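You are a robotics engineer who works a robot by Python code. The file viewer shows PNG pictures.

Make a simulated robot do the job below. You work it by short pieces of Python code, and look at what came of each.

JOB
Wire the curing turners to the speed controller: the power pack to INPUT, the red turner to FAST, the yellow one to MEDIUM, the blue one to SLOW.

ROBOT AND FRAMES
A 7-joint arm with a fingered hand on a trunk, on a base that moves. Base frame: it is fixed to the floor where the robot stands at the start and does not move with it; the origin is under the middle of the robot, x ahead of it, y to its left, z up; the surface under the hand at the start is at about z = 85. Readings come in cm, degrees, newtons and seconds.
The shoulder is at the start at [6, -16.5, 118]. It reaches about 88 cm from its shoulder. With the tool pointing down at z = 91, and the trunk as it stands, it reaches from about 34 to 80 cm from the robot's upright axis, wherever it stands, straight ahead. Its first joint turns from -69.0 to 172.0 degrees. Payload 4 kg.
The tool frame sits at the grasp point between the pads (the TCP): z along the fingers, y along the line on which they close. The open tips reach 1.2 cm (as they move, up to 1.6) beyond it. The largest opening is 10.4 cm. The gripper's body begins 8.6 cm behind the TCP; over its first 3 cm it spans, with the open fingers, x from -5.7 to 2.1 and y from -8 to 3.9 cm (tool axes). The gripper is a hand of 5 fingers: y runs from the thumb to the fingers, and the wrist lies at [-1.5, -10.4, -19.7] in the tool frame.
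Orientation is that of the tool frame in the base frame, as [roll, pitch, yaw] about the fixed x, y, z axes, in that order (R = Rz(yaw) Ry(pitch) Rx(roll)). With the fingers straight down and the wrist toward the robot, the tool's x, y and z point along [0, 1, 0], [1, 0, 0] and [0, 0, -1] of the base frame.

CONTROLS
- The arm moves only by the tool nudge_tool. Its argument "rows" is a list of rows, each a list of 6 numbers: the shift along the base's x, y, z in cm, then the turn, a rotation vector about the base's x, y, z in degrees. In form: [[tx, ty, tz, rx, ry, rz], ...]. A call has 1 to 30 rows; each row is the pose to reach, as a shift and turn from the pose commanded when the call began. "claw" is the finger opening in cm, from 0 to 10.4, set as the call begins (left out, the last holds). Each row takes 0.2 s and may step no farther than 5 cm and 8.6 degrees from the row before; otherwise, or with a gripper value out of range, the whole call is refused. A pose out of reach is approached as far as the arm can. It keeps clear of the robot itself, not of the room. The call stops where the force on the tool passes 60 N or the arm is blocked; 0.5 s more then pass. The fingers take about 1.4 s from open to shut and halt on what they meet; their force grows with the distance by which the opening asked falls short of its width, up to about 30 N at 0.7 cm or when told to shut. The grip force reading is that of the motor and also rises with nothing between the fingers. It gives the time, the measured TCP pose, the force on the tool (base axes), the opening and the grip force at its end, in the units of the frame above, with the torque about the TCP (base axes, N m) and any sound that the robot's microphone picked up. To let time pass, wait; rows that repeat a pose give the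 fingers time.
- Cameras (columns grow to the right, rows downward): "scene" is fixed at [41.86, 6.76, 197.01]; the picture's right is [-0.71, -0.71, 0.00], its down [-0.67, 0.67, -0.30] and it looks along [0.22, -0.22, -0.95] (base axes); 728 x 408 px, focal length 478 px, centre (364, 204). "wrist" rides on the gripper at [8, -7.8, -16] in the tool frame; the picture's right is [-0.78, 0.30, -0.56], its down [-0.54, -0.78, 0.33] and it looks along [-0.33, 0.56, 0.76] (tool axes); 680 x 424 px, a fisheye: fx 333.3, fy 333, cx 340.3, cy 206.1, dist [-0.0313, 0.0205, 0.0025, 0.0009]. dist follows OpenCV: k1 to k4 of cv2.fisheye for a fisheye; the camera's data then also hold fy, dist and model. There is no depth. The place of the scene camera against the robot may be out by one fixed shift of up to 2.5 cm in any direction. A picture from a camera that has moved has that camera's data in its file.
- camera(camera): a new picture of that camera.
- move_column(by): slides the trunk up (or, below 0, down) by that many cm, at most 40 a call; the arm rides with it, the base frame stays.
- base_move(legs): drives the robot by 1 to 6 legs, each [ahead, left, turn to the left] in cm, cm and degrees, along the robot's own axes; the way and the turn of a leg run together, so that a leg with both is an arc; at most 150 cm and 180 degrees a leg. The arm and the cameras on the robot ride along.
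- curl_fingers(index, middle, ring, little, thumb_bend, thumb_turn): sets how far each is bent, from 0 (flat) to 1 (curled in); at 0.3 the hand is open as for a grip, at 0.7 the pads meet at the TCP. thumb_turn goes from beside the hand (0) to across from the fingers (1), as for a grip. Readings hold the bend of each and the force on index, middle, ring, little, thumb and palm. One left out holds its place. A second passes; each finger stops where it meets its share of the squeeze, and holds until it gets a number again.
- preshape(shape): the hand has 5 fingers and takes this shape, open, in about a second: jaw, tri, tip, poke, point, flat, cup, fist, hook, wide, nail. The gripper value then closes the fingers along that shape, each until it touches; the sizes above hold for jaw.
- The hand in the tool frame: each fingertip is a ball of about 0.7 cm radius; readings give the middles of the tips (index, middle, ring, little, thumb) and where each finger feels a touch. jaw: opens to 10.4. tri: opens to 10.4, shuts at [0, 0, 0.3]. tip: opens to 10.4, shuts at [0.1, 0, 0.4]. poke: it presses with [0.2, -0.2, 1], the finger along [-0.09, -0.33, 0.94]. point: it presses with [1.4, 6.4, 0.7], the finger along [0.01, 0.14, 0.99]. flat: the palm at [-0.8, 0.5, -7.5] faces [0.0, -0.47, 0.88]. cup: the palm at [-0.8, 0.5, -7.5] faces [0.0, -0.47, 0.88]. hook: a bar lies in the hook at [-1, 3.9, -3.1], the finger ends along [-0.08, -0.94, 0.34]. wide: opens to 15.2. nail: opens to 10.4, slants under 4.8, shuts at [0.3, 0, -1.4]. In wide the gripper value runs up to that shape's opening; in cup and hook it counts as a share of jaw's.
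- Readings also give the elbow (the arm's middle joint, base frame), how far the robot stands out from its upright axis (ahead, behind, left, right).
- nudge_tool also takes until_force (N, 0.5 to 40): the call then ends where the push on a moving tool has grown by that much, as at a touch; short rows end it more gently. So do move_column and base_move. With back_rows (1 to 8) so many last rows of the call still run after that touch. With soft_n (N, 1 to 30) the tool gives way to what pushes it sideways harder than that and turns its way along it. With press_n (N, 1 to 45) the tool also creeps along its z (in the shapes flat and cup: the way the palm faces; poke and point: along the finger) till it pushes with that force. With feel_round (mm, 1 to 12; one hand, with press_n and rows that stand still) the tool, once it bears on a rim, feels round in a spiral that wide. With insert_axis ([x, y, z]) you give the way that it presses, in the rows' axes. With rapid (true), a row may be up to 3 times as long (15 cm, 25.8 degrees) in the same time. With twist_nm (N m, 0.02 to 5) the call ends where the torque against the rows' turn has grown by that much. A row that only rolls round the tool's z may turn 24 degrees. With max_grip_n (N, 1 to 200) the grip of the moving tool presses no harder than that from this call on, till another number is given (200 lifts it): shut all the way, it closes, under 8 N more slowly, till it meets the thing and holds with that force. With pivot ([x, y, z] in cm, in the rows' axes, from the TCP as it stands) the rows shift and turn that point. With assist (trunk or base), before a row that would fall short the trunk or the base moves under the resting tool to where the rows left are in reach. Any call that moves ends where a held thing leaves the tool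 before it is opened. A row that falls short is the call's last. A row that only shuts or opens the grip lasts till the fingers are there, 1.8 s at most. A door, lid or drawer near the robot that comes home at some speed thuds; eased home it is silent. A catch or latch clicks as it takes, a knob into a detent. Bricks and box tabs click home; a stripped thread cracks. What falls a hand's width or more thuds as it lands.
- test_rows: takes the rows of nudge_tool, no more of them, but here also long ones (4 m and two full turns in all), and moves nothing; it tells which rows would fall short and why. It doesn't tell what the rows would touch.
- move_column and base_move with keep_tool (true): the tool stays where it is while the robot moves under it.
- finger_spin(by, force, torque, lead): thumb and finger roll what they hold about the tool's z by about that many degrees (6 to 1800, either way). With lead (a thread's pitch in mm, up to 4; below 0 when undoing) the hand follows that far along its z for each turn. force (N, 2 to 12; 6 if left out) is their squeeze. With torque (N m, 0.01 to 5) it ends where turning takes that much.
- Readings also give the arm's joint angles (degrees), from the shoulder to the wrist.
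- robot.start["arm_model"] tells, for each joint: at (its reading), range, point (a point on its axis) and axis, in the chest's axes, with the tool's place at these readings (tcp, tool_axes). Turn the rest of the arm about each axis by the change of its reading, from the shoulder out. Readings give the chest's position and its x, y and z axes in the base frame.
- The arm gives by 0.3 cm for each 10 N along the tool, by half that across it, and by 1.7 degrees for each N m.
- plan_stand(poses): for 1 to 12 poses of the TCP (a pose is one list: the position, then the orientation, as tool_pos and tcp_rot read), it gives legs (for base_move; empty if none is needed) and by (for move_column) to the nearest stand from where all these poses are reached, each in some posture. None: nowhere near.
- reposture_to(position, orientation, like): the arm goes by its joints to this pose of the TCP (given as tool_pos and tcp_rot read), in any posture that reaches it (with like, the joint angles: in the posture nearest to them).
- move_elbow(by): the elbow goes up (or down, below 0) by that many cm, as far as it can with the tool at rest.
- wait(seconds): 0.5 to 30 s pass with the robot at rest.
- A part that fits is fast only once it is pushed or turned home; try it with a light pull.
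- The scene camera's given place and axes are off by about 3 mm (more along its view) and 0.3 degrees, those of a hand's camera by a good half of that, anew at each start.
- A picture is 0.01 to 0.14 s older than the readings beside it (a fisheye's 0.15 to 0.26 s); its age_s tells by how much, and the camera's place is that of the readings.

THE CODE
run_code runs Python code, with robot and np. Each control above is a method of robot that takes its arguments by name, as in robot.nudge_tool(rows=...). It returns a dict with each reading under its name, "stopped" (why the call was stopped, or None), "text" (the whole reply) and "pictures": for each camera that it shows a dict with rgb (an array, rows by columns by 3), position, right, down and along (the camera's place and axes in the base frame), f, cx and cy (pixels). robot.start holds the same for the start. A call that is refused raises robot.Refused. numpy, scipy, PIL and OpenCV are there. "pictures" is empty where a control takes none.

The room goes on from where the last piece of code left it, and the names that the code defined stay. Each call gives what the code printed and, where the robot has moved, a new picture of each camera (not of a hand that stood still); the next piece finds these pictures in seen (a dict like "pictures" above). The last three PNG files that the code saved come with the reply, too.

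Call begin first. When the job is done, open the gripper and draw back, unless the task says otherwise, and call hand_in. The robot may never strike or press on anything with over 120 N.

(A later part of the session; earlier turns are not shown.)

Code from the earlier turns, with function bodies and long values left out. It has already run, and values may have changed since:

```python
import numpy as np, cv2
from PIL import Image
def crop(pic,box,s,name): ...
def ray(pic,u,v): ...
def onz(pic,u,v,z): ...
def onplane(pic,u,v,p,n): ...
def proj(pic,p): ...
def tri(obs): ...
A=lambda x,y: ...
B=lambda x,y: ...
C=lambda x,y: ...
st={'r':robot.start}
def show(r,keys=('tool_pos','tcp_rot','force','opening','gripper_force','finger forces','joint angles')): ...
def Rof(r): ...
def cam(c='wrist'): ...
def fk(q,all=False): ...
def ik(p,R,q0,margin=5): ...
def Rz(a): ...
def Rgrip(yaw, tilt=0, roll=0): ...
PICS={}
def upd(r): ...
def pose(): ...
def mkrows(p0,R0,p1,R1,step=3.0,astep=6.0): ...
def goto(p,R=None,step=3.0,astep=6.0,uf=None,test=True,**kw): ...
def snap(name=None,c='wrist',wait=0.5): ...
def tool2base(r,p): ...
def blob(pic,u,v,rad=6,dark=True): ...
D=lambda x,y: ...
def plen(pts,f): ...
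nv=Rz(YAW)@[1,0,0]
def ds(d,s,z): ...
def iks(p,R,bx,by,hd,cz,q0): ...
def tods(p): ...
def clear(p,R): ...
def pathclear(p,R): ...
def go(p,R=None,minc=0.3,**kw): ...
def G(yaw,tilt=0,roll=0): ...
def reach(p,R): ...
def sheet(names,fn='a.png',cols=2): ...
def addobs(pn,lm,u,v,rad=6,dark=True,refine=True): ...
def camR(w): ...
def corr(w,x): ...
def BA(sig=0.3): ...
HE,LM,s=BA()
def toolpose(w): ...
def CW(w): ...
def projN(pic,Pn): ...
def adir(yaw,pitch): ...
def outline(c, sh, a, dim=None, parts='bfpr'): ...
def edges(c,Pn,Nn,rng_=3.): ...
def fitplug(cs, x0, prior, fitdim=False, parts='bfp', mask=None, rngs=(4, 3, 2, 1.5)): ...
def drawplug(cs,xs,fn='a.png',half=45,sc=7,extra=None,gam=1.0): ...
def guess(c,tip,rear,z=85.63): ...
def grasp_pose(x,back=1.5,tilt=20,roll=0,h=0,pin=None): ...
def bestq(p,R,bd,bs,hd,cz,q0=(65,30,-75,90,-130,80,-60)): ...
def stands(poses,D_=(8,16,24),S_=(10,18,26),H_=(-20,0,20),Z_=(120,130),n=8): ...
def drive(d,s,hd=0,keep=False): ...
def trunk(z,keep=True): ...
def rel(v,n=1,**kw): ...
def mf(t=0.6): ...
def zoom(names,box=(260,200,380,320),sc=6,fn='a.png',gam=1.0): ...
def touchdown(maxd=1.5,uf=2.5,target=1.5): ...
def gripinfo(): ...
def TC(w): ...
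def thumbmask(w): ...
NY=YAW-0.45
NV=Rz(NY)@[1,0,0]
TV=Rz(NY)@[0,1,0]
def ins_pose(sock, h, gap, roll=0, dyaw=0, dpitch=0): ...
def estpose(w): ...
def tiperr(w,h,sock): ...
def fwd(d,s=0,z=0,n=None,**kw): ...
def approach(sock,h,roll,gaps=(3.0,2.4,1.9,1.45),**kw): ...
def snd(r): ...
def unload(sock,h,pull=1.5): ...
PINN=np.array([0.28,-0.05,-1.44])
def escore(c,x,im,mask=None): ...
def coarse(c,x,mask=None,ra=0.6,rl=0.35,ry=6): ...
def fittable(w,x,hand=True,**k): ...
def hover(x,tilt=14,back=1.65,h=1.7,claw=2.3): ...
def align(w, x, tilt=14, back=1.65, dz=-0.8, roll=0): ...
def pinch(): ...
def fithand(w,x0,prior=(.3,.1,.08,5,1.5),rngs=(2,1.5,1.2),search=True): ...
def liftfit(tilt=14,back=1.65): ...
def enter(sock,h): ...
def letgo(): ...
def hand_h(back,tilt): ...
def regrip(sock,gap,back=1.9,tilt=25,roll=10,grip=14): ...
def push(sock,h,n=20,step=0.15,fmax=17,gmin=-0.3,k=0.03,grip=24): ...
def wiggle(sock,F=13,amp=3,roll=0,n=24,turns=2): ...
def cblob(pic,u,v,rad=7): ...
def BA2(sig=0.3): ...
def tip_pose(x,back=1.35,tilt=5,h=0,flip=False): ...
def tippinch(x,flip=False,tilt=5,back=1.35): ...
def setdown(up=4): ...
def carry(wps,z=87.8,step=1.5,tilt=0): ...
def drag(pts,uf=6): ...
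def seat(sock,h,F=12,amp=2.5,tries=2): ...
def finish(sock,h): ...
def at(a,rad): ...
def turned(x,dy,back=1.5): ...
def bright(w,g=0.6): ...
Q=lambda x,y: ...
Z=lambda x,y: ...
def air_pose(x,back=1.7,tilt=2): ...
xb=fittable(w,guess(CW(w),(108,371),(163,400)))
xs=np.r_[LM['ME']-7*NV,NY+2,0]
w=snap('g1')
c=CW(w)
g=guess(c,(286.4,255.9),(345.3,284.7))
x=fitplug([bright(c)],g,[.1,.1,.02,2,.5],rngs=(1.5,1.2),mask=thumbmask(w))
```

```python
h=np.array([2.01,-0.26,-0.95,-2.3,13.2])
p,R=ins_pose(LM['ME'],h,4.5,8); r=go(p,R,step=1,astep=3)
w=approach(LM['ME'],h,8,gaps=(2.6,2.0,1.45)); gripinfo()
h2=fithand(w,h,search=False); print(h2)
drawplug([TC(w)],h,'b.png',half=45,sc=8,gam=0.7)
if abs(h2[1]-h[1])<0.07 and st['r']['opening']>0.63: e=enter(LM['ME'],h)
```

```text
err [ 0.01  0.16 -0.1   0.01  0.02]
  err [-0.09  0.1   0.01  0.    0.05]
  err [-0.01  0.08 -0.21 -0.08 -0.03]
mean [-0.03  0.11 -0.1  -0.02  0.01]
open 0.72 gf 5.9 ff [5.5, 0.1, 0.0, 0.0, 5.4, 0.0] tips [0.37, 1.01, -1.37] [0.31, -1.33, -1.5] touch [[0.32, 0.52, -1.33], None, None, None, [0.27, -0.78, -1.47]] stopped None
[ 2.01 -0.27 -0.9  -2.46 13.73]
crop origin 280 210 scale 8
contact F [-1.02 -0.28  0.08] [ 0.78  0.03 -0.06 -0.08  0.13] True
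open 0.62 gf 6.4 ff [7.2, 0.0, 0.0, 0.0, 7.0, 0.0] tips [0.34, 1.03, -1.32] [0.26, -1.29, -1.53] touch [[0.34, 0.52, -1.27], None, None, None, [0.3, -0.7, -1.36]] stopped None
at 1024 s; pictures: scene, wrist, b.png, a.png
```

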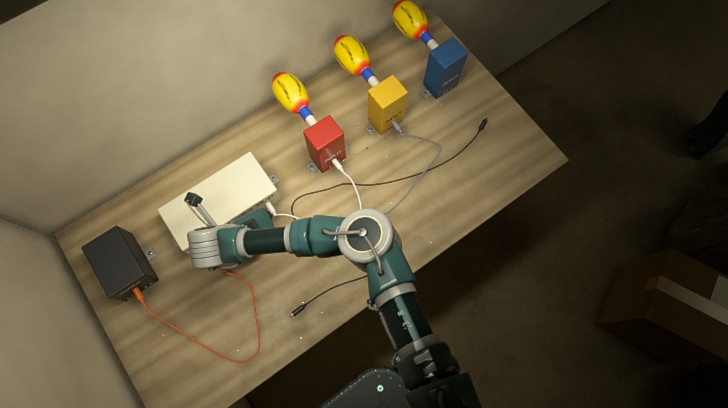

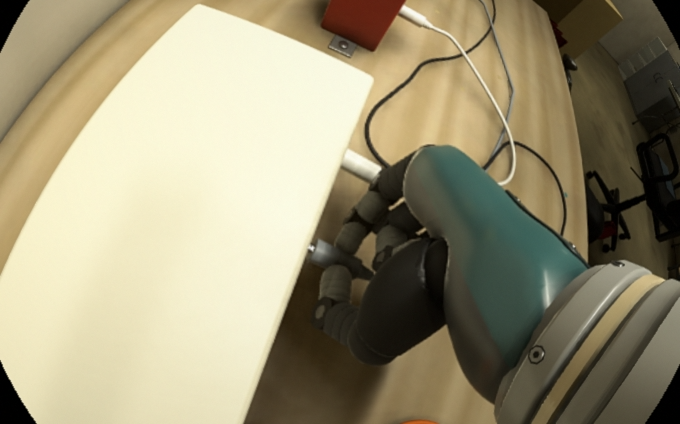

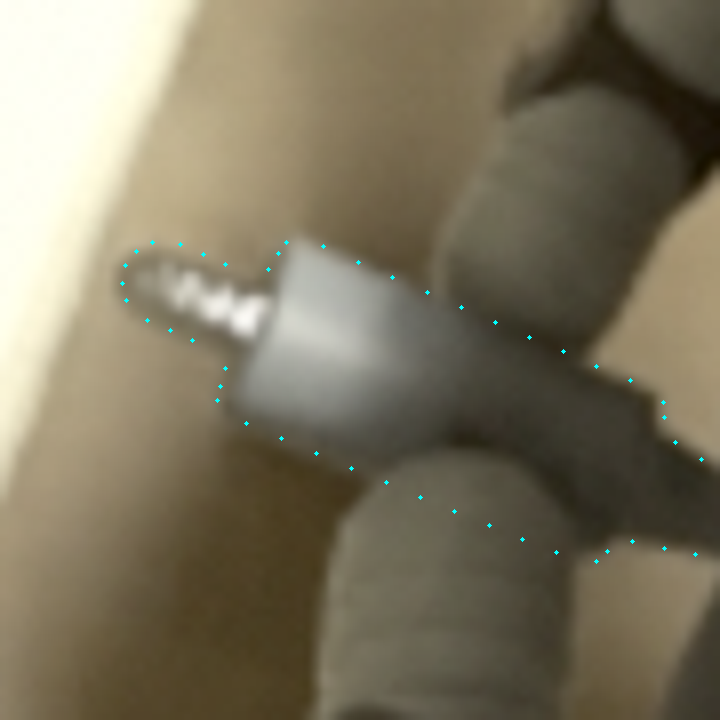

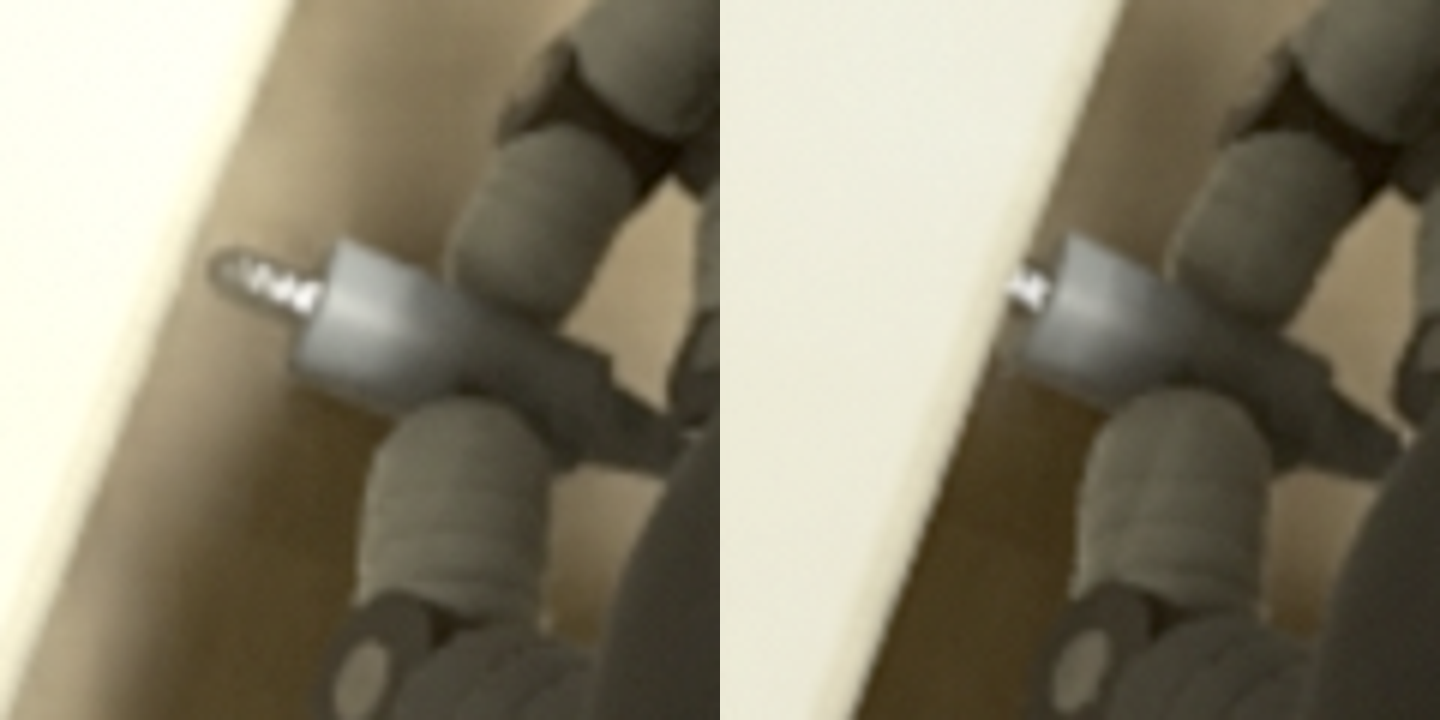

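```python
for i in range(3):
    fwd(0.1); f=mf(); w=snap('pu',wait=0); h2=fithand(w,h,search=False); print(tods(f),tiperr(w,h,LM['ME'])[:3],h2,tiperr(w,h2,LM['ME'])); 
    if -f@NV>3.5: break
gripinfo(); zoom(['i2','pu'],box=(260,200,380,320),gam=0.7)
```

```text
[-2.08 -0.07  0.12] [ 0.77  0.02 -0.08] [ 2.12 -0.29 -1.01 -0.26 13.34] [ 0.68  0.01  0.   -2.03 -0.28]
[-3.83 -0.46  0.17] [ 0.66  0.01 -0.  ] [ 2.   -0.24 -0.99 -1.45 13.32] [ 0.68 -0.02  0.03 -0.84 -0.08]
open 0.62 gf 14.4 ff [12.3, 0.0, 0.0, 0.0, 11.7, 0.0] tips [0.34, 1.0, -1.45] [0.21, -1.21, -1.49] touch [[0.35, 0.43, -1.26], None, None, None, [0.31, -0.65, -1.42]] stopped None
at 1027 s; pictures: scene, wrist, a.png
```

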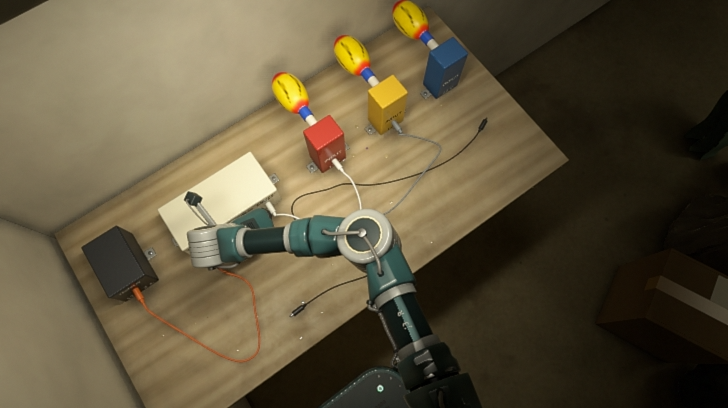

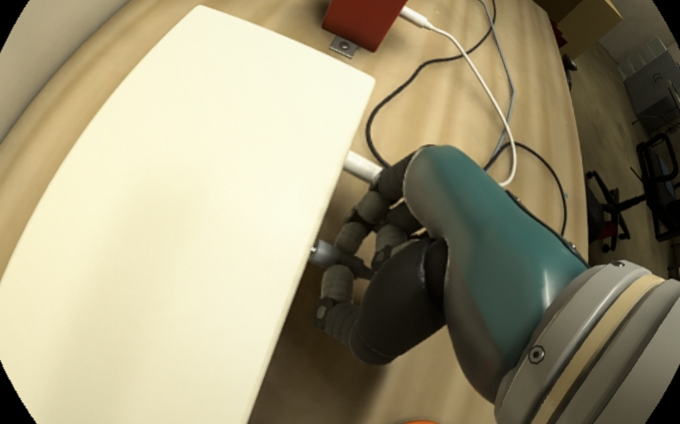

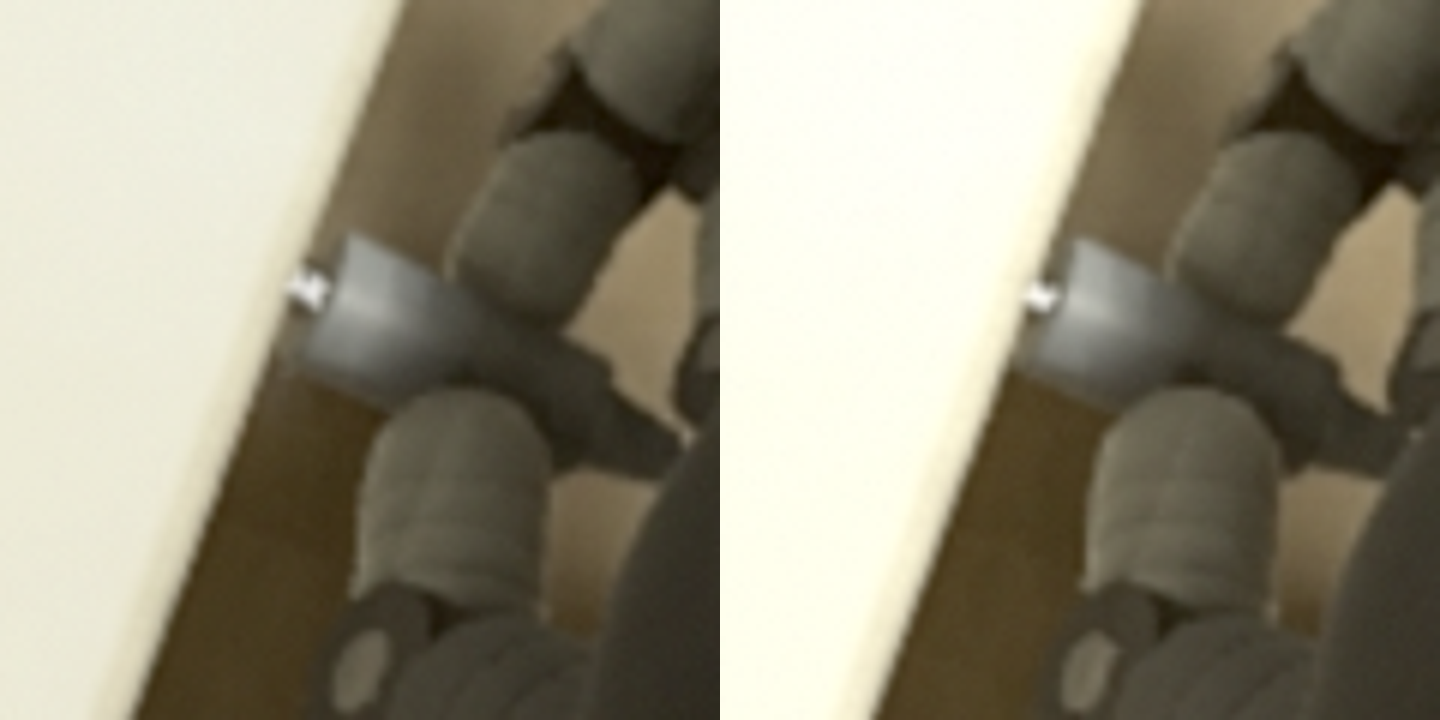

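```python
from PIL import ImageDraw
tiles=[]
for nm in ['b2','g1','g4','g5']:
    w=PICS[nm]; c=CW(w)
    for k in ['ME','SL']:
        uv=projN(c,LM[k][None])[0]; u0,v0=int(uv[0])-14,int(uv[1])-14
        im=Image.fromarray(w['rgb'][v0:v0+28,u0:u0+28]).resize((336,336),Image.BICUBIC); d=ImageDraw.Draw(im)
        for a in np.linspace(0,2*np.pi,16,endpoint=False):
            q=projN(c,(LM[k]+0.3*(np.cos(a)*TV+np.sin(a)*np.array([0,0,1.])))[None])[0]; X=(q[0]-u0+0.5)*12; Y=(q[1]-v0+0.5)*12; d.ellipse([X-1,Y-1,X+1,Y+1],fill=(0,255,255))
        tiles.append(np.array(im))
Image.fromarray(np.vstack([np.hstack(tiles[0::2]),np.hstack(tiles[1::2])])).save('a.png')
for nm in ['b2','g1','g5']:
    c=CW(PICS[nm]); xw=fitplug([c],np.r_[LM['FA'],NY,0],[.3,.3,.02,1,1],parts='bf',rngs=(3,2,1.5)); print(nm,(xw[:3]-LM['FA'])@np.c_[NV,TV,[0,0,1]],xw[3:])
drawplug([c],xw,'b.png',half=55,sc=7)
```

```text
b2 [ 0.01 -0.08  0.01] [-11.72   0.97]
g1 [-0.02 -0.19 -0.  ] [-10.72   1.3 ]
g5 [-0.07 -0.08  0.01] [-11.55   0.81]
crop origin 209 60 scale 7
at 1027 s; pictures: a.png, b.png
```

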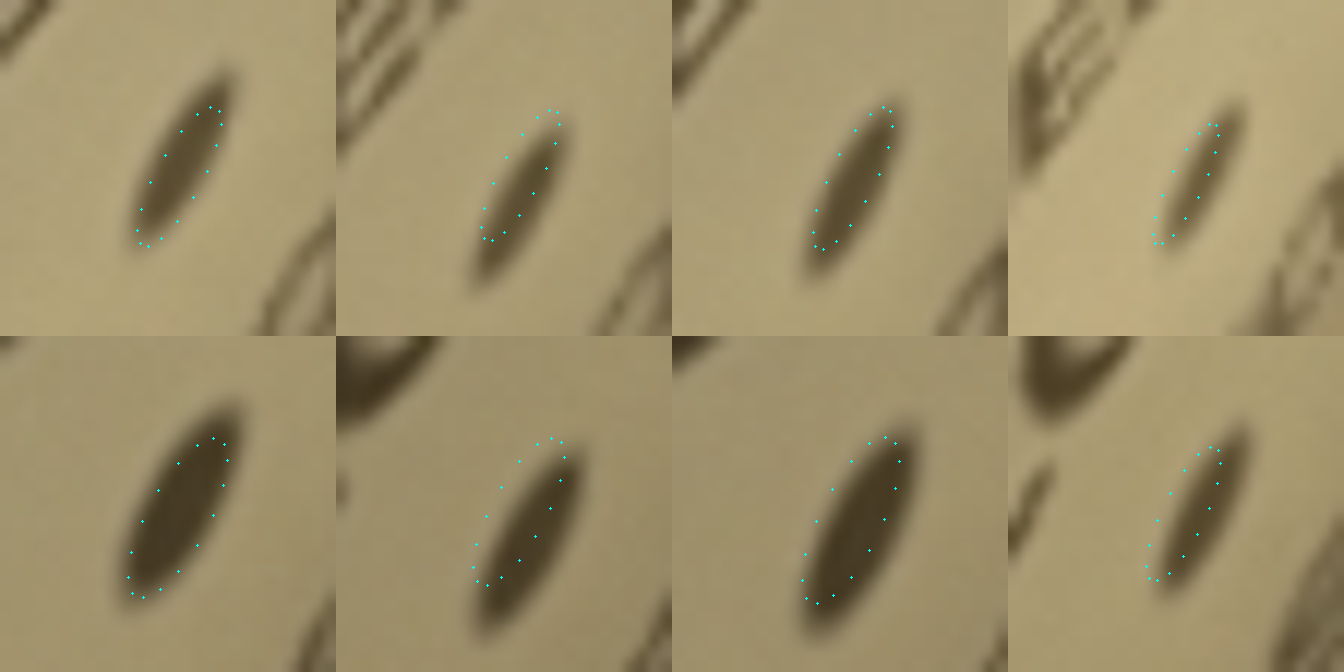

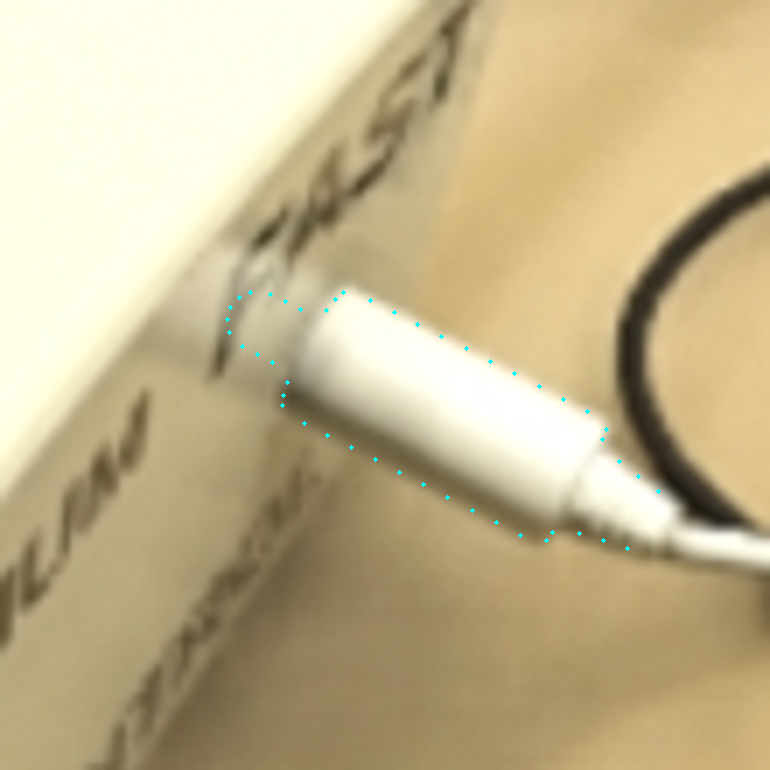

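```python
ok=seat(LM['ME'],h,F=12,amp=2.5,tries=2); print(ok)
```

```text
pre [-5.16 -0.1  -0.21] [ 0.6  -0.04 -0.06]
open 0.62 gf 23.9 ff [19.7, 0.0, 0.1, 0.0, 20.0, 0.0] tips [0.34, 1.0, -1.45] [0.3, -1.12, -1.66] touch [[0.18, 0.56, -1.16], None, None, None, [0.25, -0.7, -1.41]] stopped None
None [] [-10.57  -0.43   1.  ]
[-10.91  -0.08   0.88] [ 0.02  0.01 -0.02  0.07  0.16] []
open 0.67 gf 24.2 ff [23.6, 0.1, 0.1, 0.0, 23.1, 0.0] tips [0.45, 1.0, -1.45] [0.23, -1.14, -1.56] touch [[0.31, 0.68, -1.34], None, None, None, [0.39, -0.67, -1.41]] stopped None
None ['heard: snap'] [-15.08  -1.38   2.8 ]
[-15.21  -0.57   2.64] [-0.35 -0.04  0.08 -0.15  0.21] ['heard: snap']
open 0.68 gf 23.9 ff [24.0, 0.0, 0.0, 0.1, 23.0, 0.1] tips [0.36, 0.83, -1.42] [0.25, -1.13, -1.61] touch [[0.3, 0.53, -1.28], None, None, None, [0.29, -0.69, -1.39]] stopped None
True
at 1041 s; pictures: scene, wrist, a.png
```

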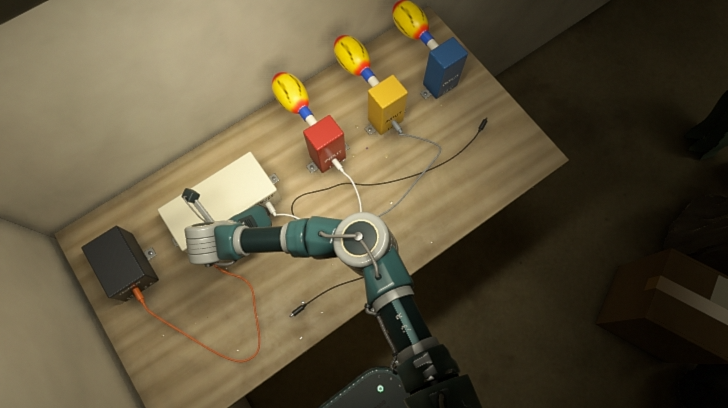

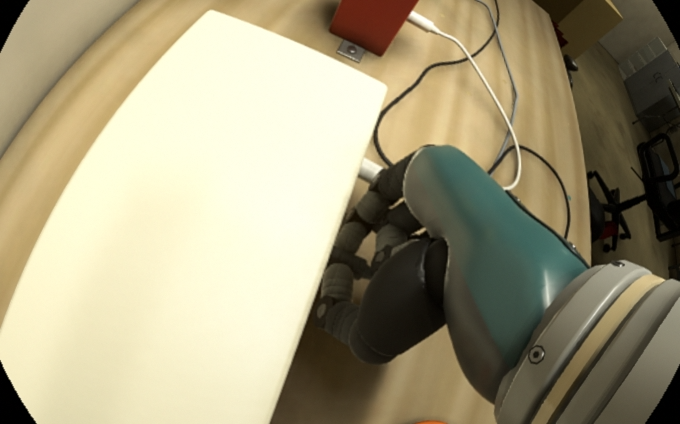

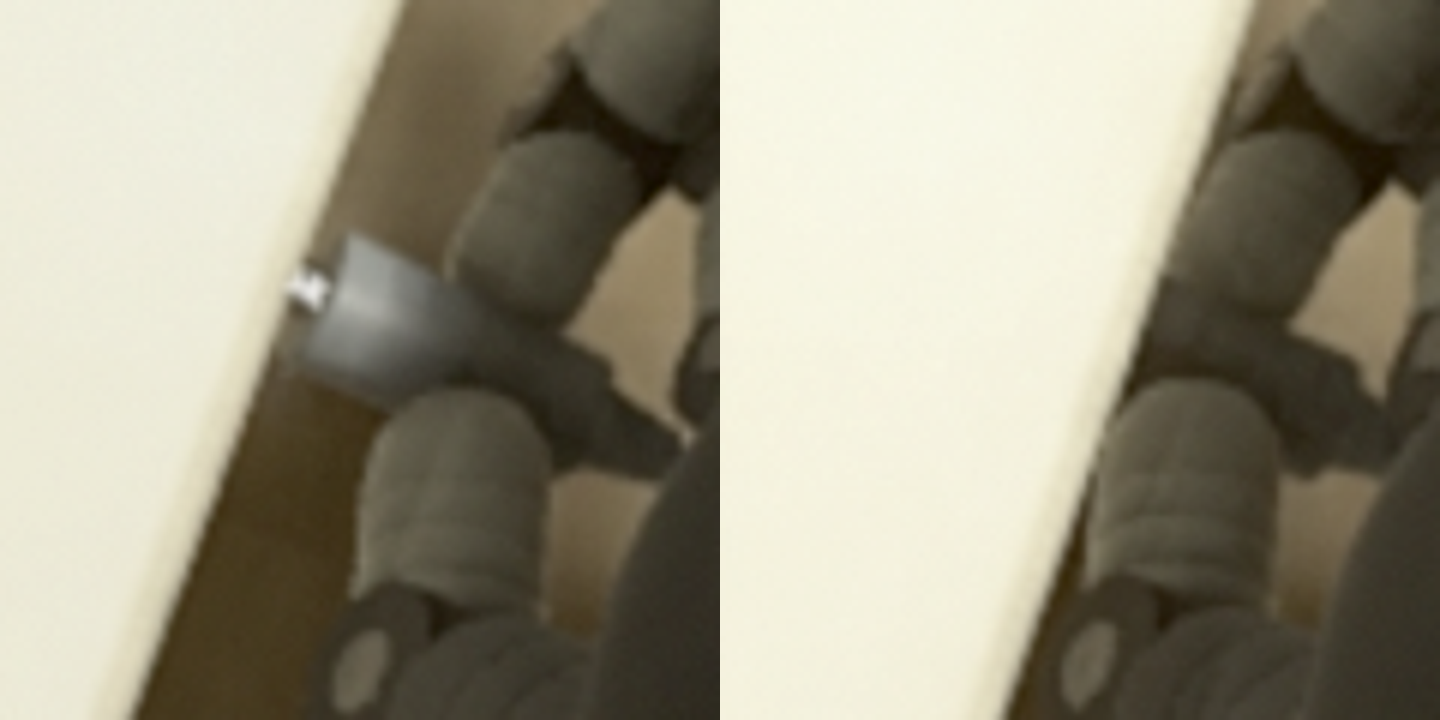

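```python
finish(LM['ME'],h)
w=snap('me_done')
p,R=pose(); go(p-12*nv+[0,0,5],R)
c=cam('scene'); crop(c,(230,100,510,330),5,'a.png')
crop(PICS['me_done'],(120,80,400,360),4,'b.png')
```

```text
unloaded F [ 1.16 -0.01  1.83] [0.08 0.1  0.04]
[] [-0.1, -0.7, -0.8]
at 1051 s; pictures: scene, wrist, a.png, b.png
```

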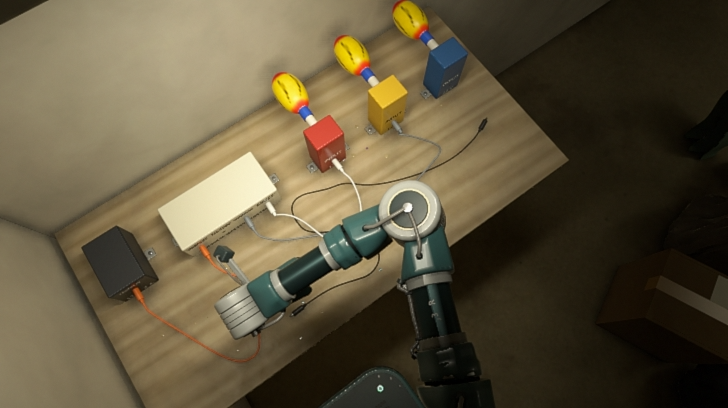

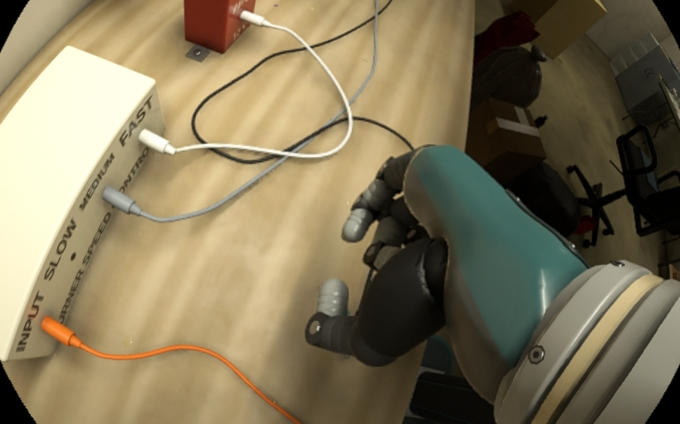

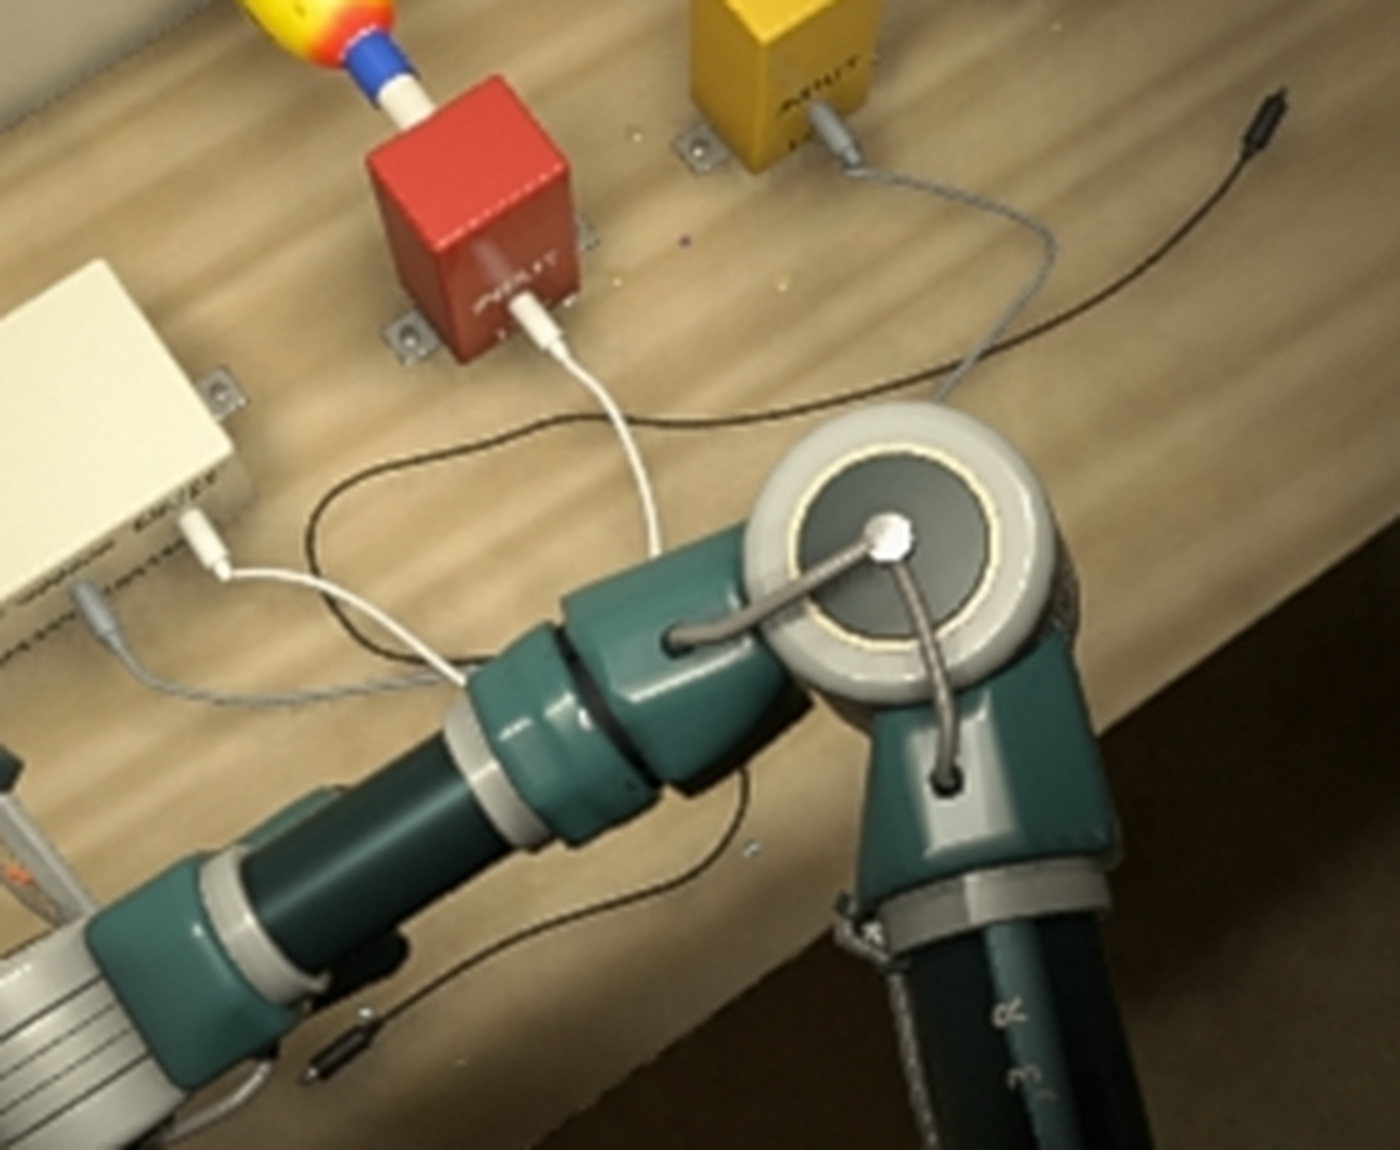

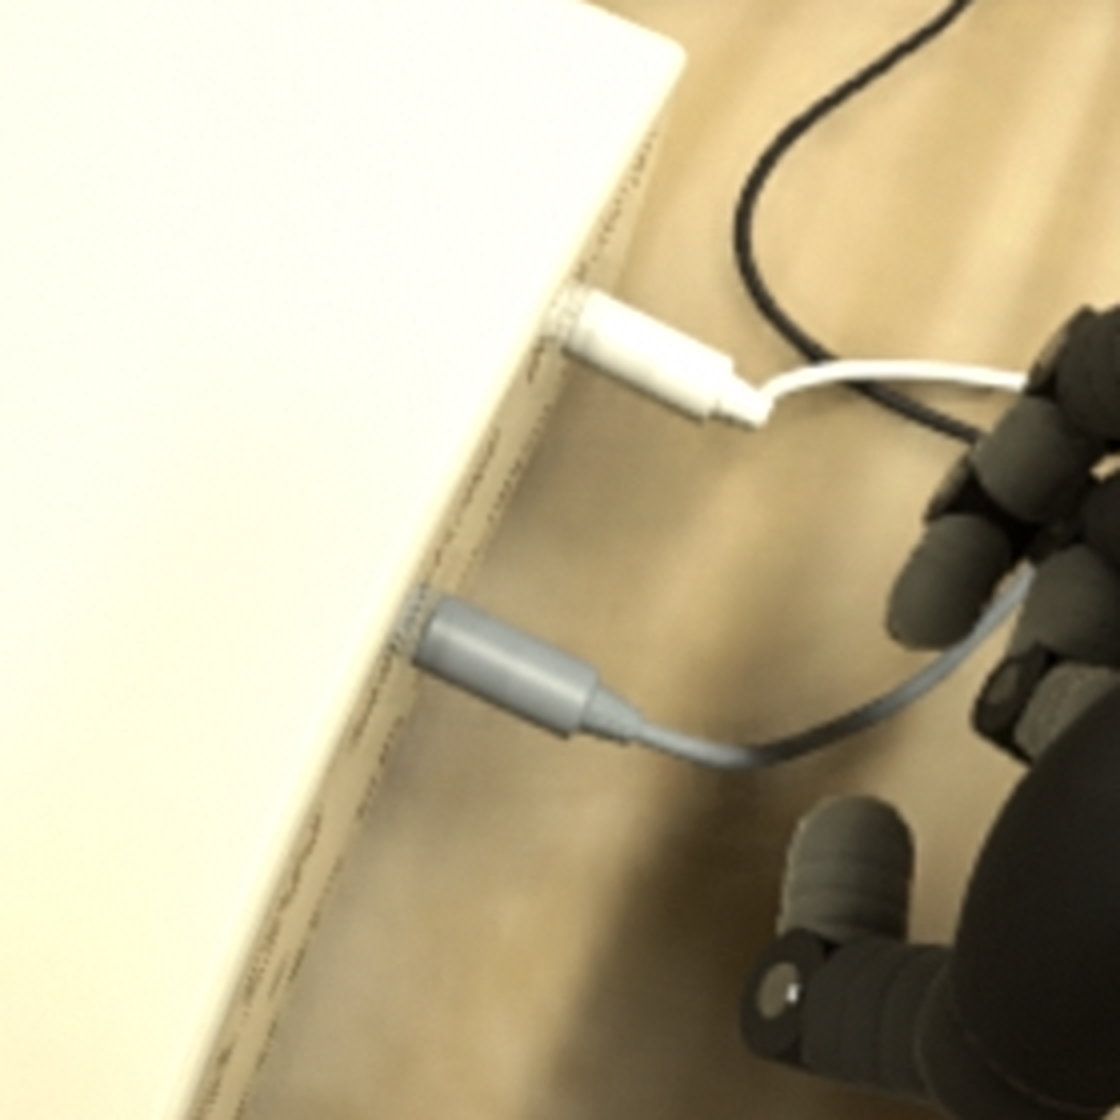

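```python
x=xb.copy(); print(x)
P=[grasp_pose(x,h=0,tilt=14,pin=PINN,back=1.7),grasp_pose(x,h=5,tilt=14,pin=PINN,back=5)]
o=stands(P,D_=(4,8,12,16),S_=(20,26),H_=(-10,0),Z_=(122,126),n=8)
print([bestq(p,R,16.5,25,0,122) for p,R in P])
hh=np.array([2.0,-0.25,-0.95,-2,13.2])
o=stands([ins_pose(LM['SL'],hh,0,5),ins_pose(LM['SL'],hh,8,5)],D_=(12,16,20,24),S_=(22,26),H_=(-10,0,10),Z_=(122,126),n=8)
```

```text
[60.26 10.12 85.64 87.53 -0.02]
25 (4, 26, -10, 122) [  69.   37.  -96.  100. -138.   44. -111.] [  76.   42.  -96.  103. -129.   45. -116.]
22 (4, 20, -10, 122) [  75.   27. -104.   98. -142.   46.  -98.] [  79.   33. -101.  103. -134.   47. -105.]
22 (4, 26, 0, 122) [  58.   49.  -82.  106. -142.   48. -112.] [  69.   56.  -89.  109. -132.   47. -115.]
21 (4, 26, -10, 126) [  61.   35.  -91.   95. -142.   43. -114.] [  70.   41.  -94.  100. -134.   42. -116.]
20 (8, 26, -10, 122) [  61.   41.  -88.  108. -144.   50. -111.] [  71.   46.  -92.  112. -135.   49. -113.]
18 (4, 20, 0, 122) [  69.   41.  -96.  104. -146.   49.  -98.] [  75.   47.  -96.  109. -137.   50. -103.]
18 (4, 26, 0, 126) [  47.   46.  -74.  101. -146.   47. -117.] [  58.   54.  -81.  106. -137.   46. -118.]
18 (4, 20, -10, 126) [  68.   26. -101.   94. -146.   44. -100.] [  74.   32. -100.   99. -139.   45. -105.]
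[(np.float64(6.043633795234072), array([  16.87,   48.45,  -46.69,  128.39, -157.22,   65.64, -120.43])), (np.float64(10.655238660991932), array([  27.15,   59.62,  -50.19,  133.  , -146.8 ,   63.96, -116.3 ]))]
26 (12, 26, 10, 126) [  81.   13. -112.   51. -110.   86.  -27.] [  86.   21. -117.   77. -108.   88.  -10.]
26 (16, 26, 0, 126) [  81.    4. -112.   55. -111.   88.  -25.] [  86.   10. -118.   79. -108.   89.   -8.]
26 (16, 26, 10, 126) [  84.   18. -115.   66. -109.   87.  -18.] [  87.   23. -119.   87. -108.   89.   -3.]
25 (12, 26, 10, 122) [  87.   15. -115.   56. -106.   88.  -27.] [  92.   21. -119.   81. -104.   90.  -10.]
25 (16, 22, 10, 126) [  83.   11. -115.   60. -107.   88.  -18.] [  87.   16. -119.   82. -105.   90.   -2.]
25 (16, 26, 0, 122) [  87.    5. -115.   59. -106.   89.  -24.] [  92.   10. -119.   82. -103.   90.   -8.]
25 (20, 26, 0, 126) [  84.    7. -116.   68. -109.   88.  -16.] [  88.   11. -120.   88. -107.   90.   -1.]
25 (12, 22, 10, 122) [  86.    8. -114.   50. -104.   89.  -27.] [  91.   15. -119.   76. -101.   90.  -10.]
at 1051 s; pictures: none, as the robot has not moved
```

```python
print([bestq(p,R,11,25,-8,122) for p,R in P])
drive(11,25,-8)
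p0,R0=pose(); print(tods(p0))
go(ds(59,17,95),G(50,14,0))
p,R=grasp_pose(x,h=6,tilt=14,pin=PINN,back=4); r=go(p,R); show(r)
w=snap('l1'); x=fittable(w,x); print(x,tods(x[:3])); drawplug([CW(w)],x,'b.png',half=55,sc=7,gam=0.7)
```

```text
[(np.float64(14.828228873733815), array([  52.13,   43.67,  -80.4 ,  114.78, -148.99,   55.87, -110.72])), (np.float64(24.413791352184756), array([  61.54,   50.2 ,  -82.89,  118.8 , -139.53,   55.03, -112.4 ]))]
drive None [10.97 24.66  0.  ] -7.6 [48.5, 24.0, 24.0, 38.6]
[56.62  9.62 96.37]
stopped: None | tool_pos=[60.11, 6.15, 90.29] tcp_rot=[-179.6, -13.8, 87.4] force=[0.3, 0.1, -0.5] opening=2.49 gripper_force=0.1 finger forces=[0.0, 0.0, 0.1, 0.1, 0.0, 0.1] joint angles=[92.2, 42.2, -122.2, 118.2, -147.2, 42.3, -83.5]
[60.41 10.47 85.64 82.06 -0.13] [57.89 20.2  85.64]
crop origin 212 213 scale 7
at 1058 s; pictures: scene, wrist, b.png
```

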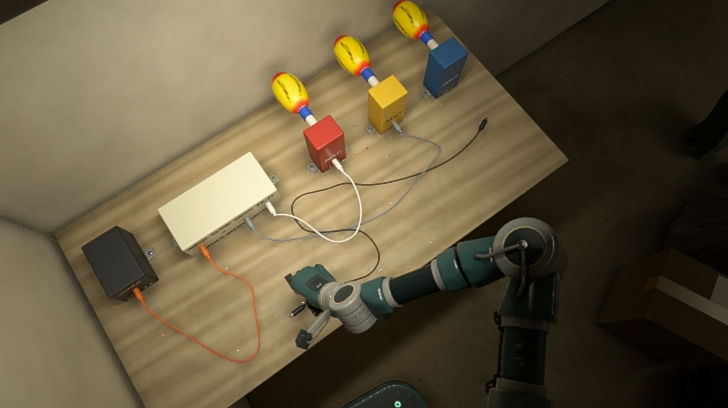

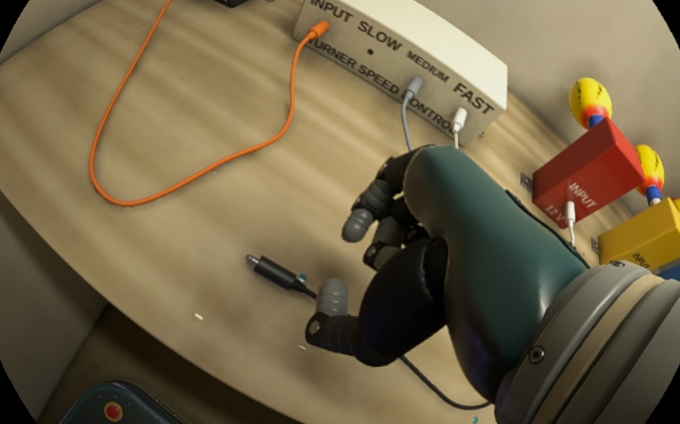

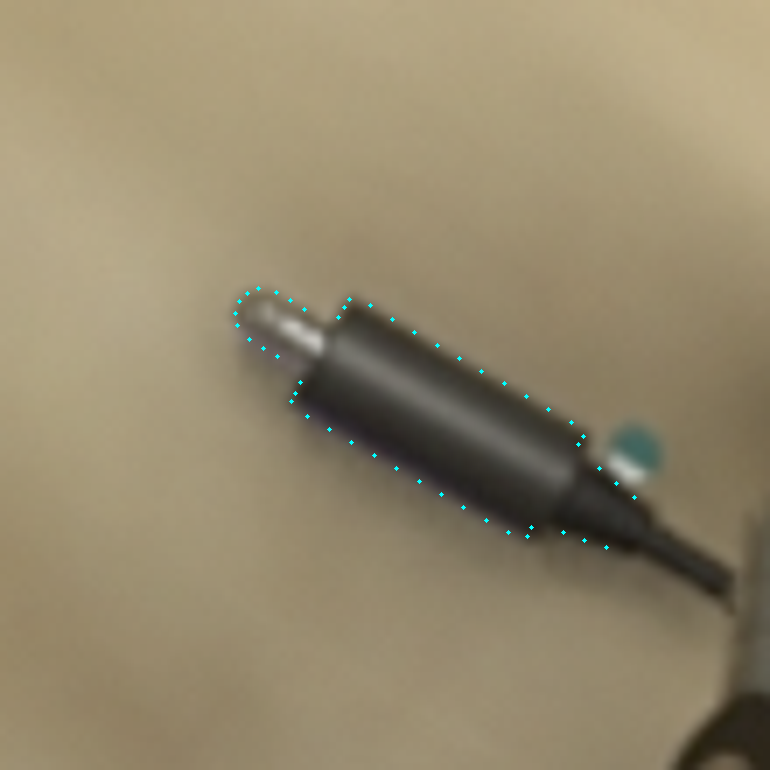

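```python
x=hover(x,back=1.65,claw=2.2)
```

```text
stopped: None | tool_pos=[60.11, 8.81, 85.93] tcp_rot=[-180.0, -14.2, 81.9] force=[-0.3, 0.0, -0.2] opening=2.16 gripper_force=0.1 finger forces=[0.0, 0.0, 0.0, 0.0, 0.1, 0.0] joint angles=[81.9, 37.3, -118.7, 115.7, -157.2, 50.1, -73.3]
[60.31 10.3  85.64 83.48  0.04]
crop origin 267 209 scale 7
at 1061 s; pictures: scene, wrist, a.png
```

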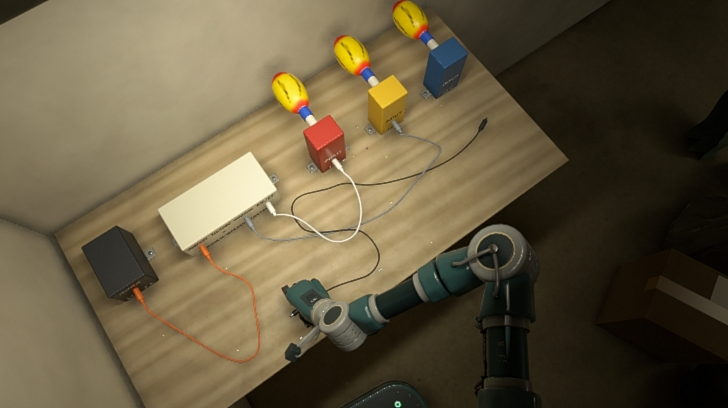

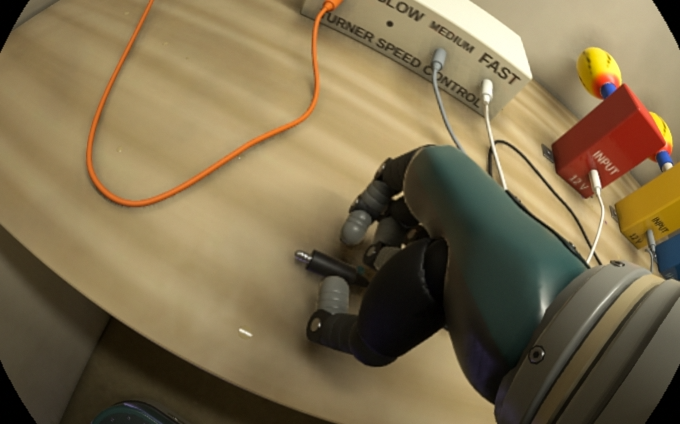

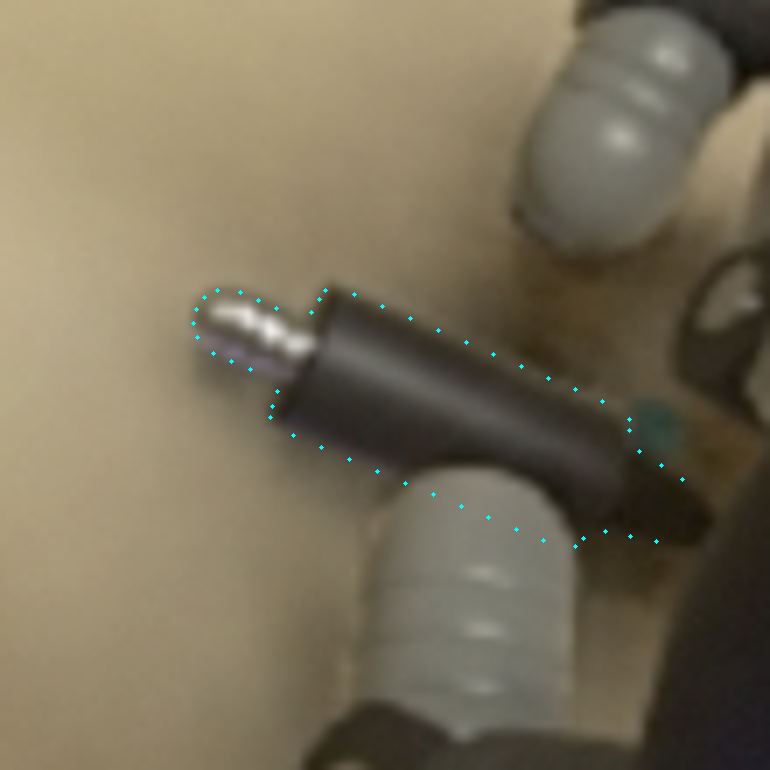

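```python
align(PICS['g1'],x,back=1.72); rel([0,0,0],3,claw=1.85); pinch(); h=liftfit(back=1.7); print(st['r']['joint angles'])
```

```text
align [-0.   -0.24 -0.8 ] [-0.12  0.13  1.57]
touchdown [-0.49 -0.09  3.57] [60.03, 8.68, 84.27] [0.0, 0.0, 0.0, 0.1, 4.0, 0.0] [None, None, None, None, [-0.21, -1.91, -0.86]]
open 0.9 gf 4.2 ff [4.8, 0.0, 0.0, 0.0, 3.6, 0.0] tips [0.31, 1.11, -1.42] [0.27, -1.33, -1.65] touch [[0.18, 0.68, -1.24], None, None, None, [0.33, -0.72, -1.4]] stopped None
open 0.77 gf 6.2 ff [11.3, 0.0, 0.1, 0.0, 10.7, 0.1] tips [0.44, 0.94, -1.36] [0.35, -1.22, -1.57] touch [[0.33, 0.61, -1.29], None, None, None, [0.33, -0.67, -1.54]] stopped None
on table [ 1.9  -0.2  -0.97 -1.71 13.49] 85.64612168245654
open 0.78 gf 6.1 ff [4.9, 0.0, 0.1, 0.0, 4.9, 0.1] tips [0.44, 0.94, -1.36] [0.29, -1.29, -1.45] touch [[0.38, 0.56, -1.34], None, None, None, [0.36, -0.71, -1.42]] stopped None
lifted [ 1.9  -0.19 -0.94 -1.33 12.83]
crop origin 282 211 scale 8
[84.4, 38.3, -118.6, 116.8, -154.0, 48.8, -76.5]
at 1072 s; pictures: scene, wrist, b.png
```

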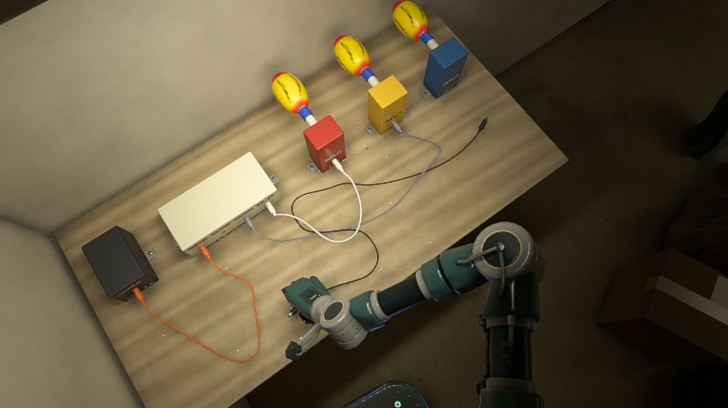

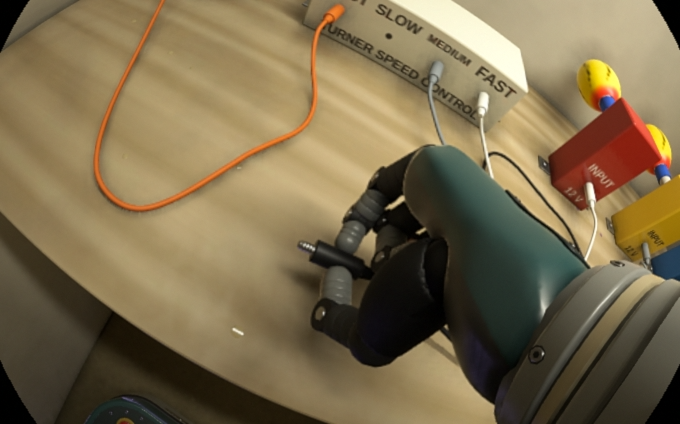

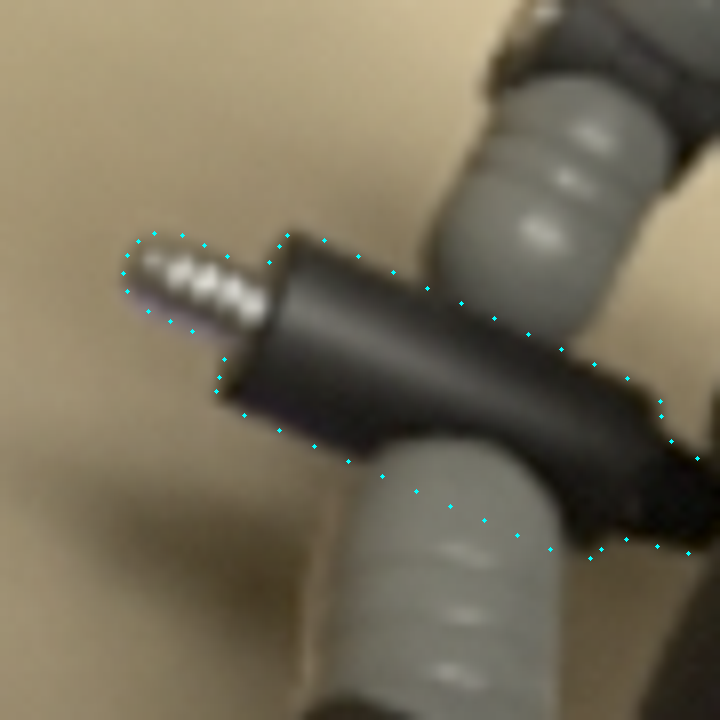

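```python
r=go(ds(65,20.5,87.8),G(55,14,0),step=1.5,astep=4); print(r['stopped'],r['force']); gripinfo()
drive(17,25.5,0,keep=True); gripinfo()
p,R=ins_pose(LM['SL'],h,10,5); r=go(p,R,step=1.5,astep=4); print(r['stopped'],r['force']); gripinfo()
p,R=ins_pose(LM['SL'],h,5.5,5); r=go(p,R,step=1); show(r); gripinfo()
w=snap('a0'); h2=fithand(w,h,search=True); print(h,h2); drawplug([TC(w)],h2,'b.png',half=45,sc=8,gam=0.6)
print(tods(mf()))
```

```text
None [0.9, -0.5, -0.9]
open 0.78 gf 6.4 ff [4.9, 0.0, 0.1, 0.0, 4.8, 0.1] tips [0.44, 0.94, -1.36] [0.29, -1.29, -1.45] touch [[0.38, 0.51, -1.33], None, None, None, [0.31, -0.7, -1.34]] stopped None
drive None [16.76 25.69  0.  ] -0.29999999999999893 [52.8, 24.0, 24.0, 41.6]
open 0.75 gf 6.3 ff [4.5, 0.0, 0.1, 0.1, 4.6, 0.0] tips [0.44, 0.94, -1.36] [0.29, -1.29, -1.45] touch [[0.42, 0.45, -1.29], None, None, None, [0.27, -0.68, -1.41]] stopped None
None [-1.0, 0.1, 0.2]
open 0.82 gf 5.6 ff [4.5, 0.1, 0.0, 0.0, 4.5, 0.0] tips [0.44, 0.94, -1.36] [0.53, -1.27, -1.53] touch [[0.39, 0.54, -1.3], None, None, None, [0.41, -0.67, -1.41]] stopped None
stopped: None | tool_pos=[77.91, 9.99, 87.57] tcp_rot=[-174.8, -12.6, -12.3] force=[-0.2, 0.5, -0.1] opening=0.82 gripper_force=6.6 finger forces=[4.6, 0.0, 0.1, 0.1, 4.6, 0.0] joint angles=[77.3, 11.7, -101.9, 76.0, -120.4, 100.0, -15.1]
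open 0.82 gf 6.6 ff [4.6, 0.0, 0.1, 0.1, 4.6, 0.0] tips [0.44, 0.94, -1.36] [0.26, -1.29, -1.49] touch [[0.4, 0.51, -1.3], None, None, None, [0.23, -0.72, -1.44]] stopped None
[ 1.9  -0.19 -0.94 -1.33 12.83] [ 1.92 -0.16 -0.89 -0.45 12.3 ]
crop origin 281 210 scale 8
[ 0.01  0.27 -0.17]
at 1084 s; pictures: scene, wrist, b.png
```

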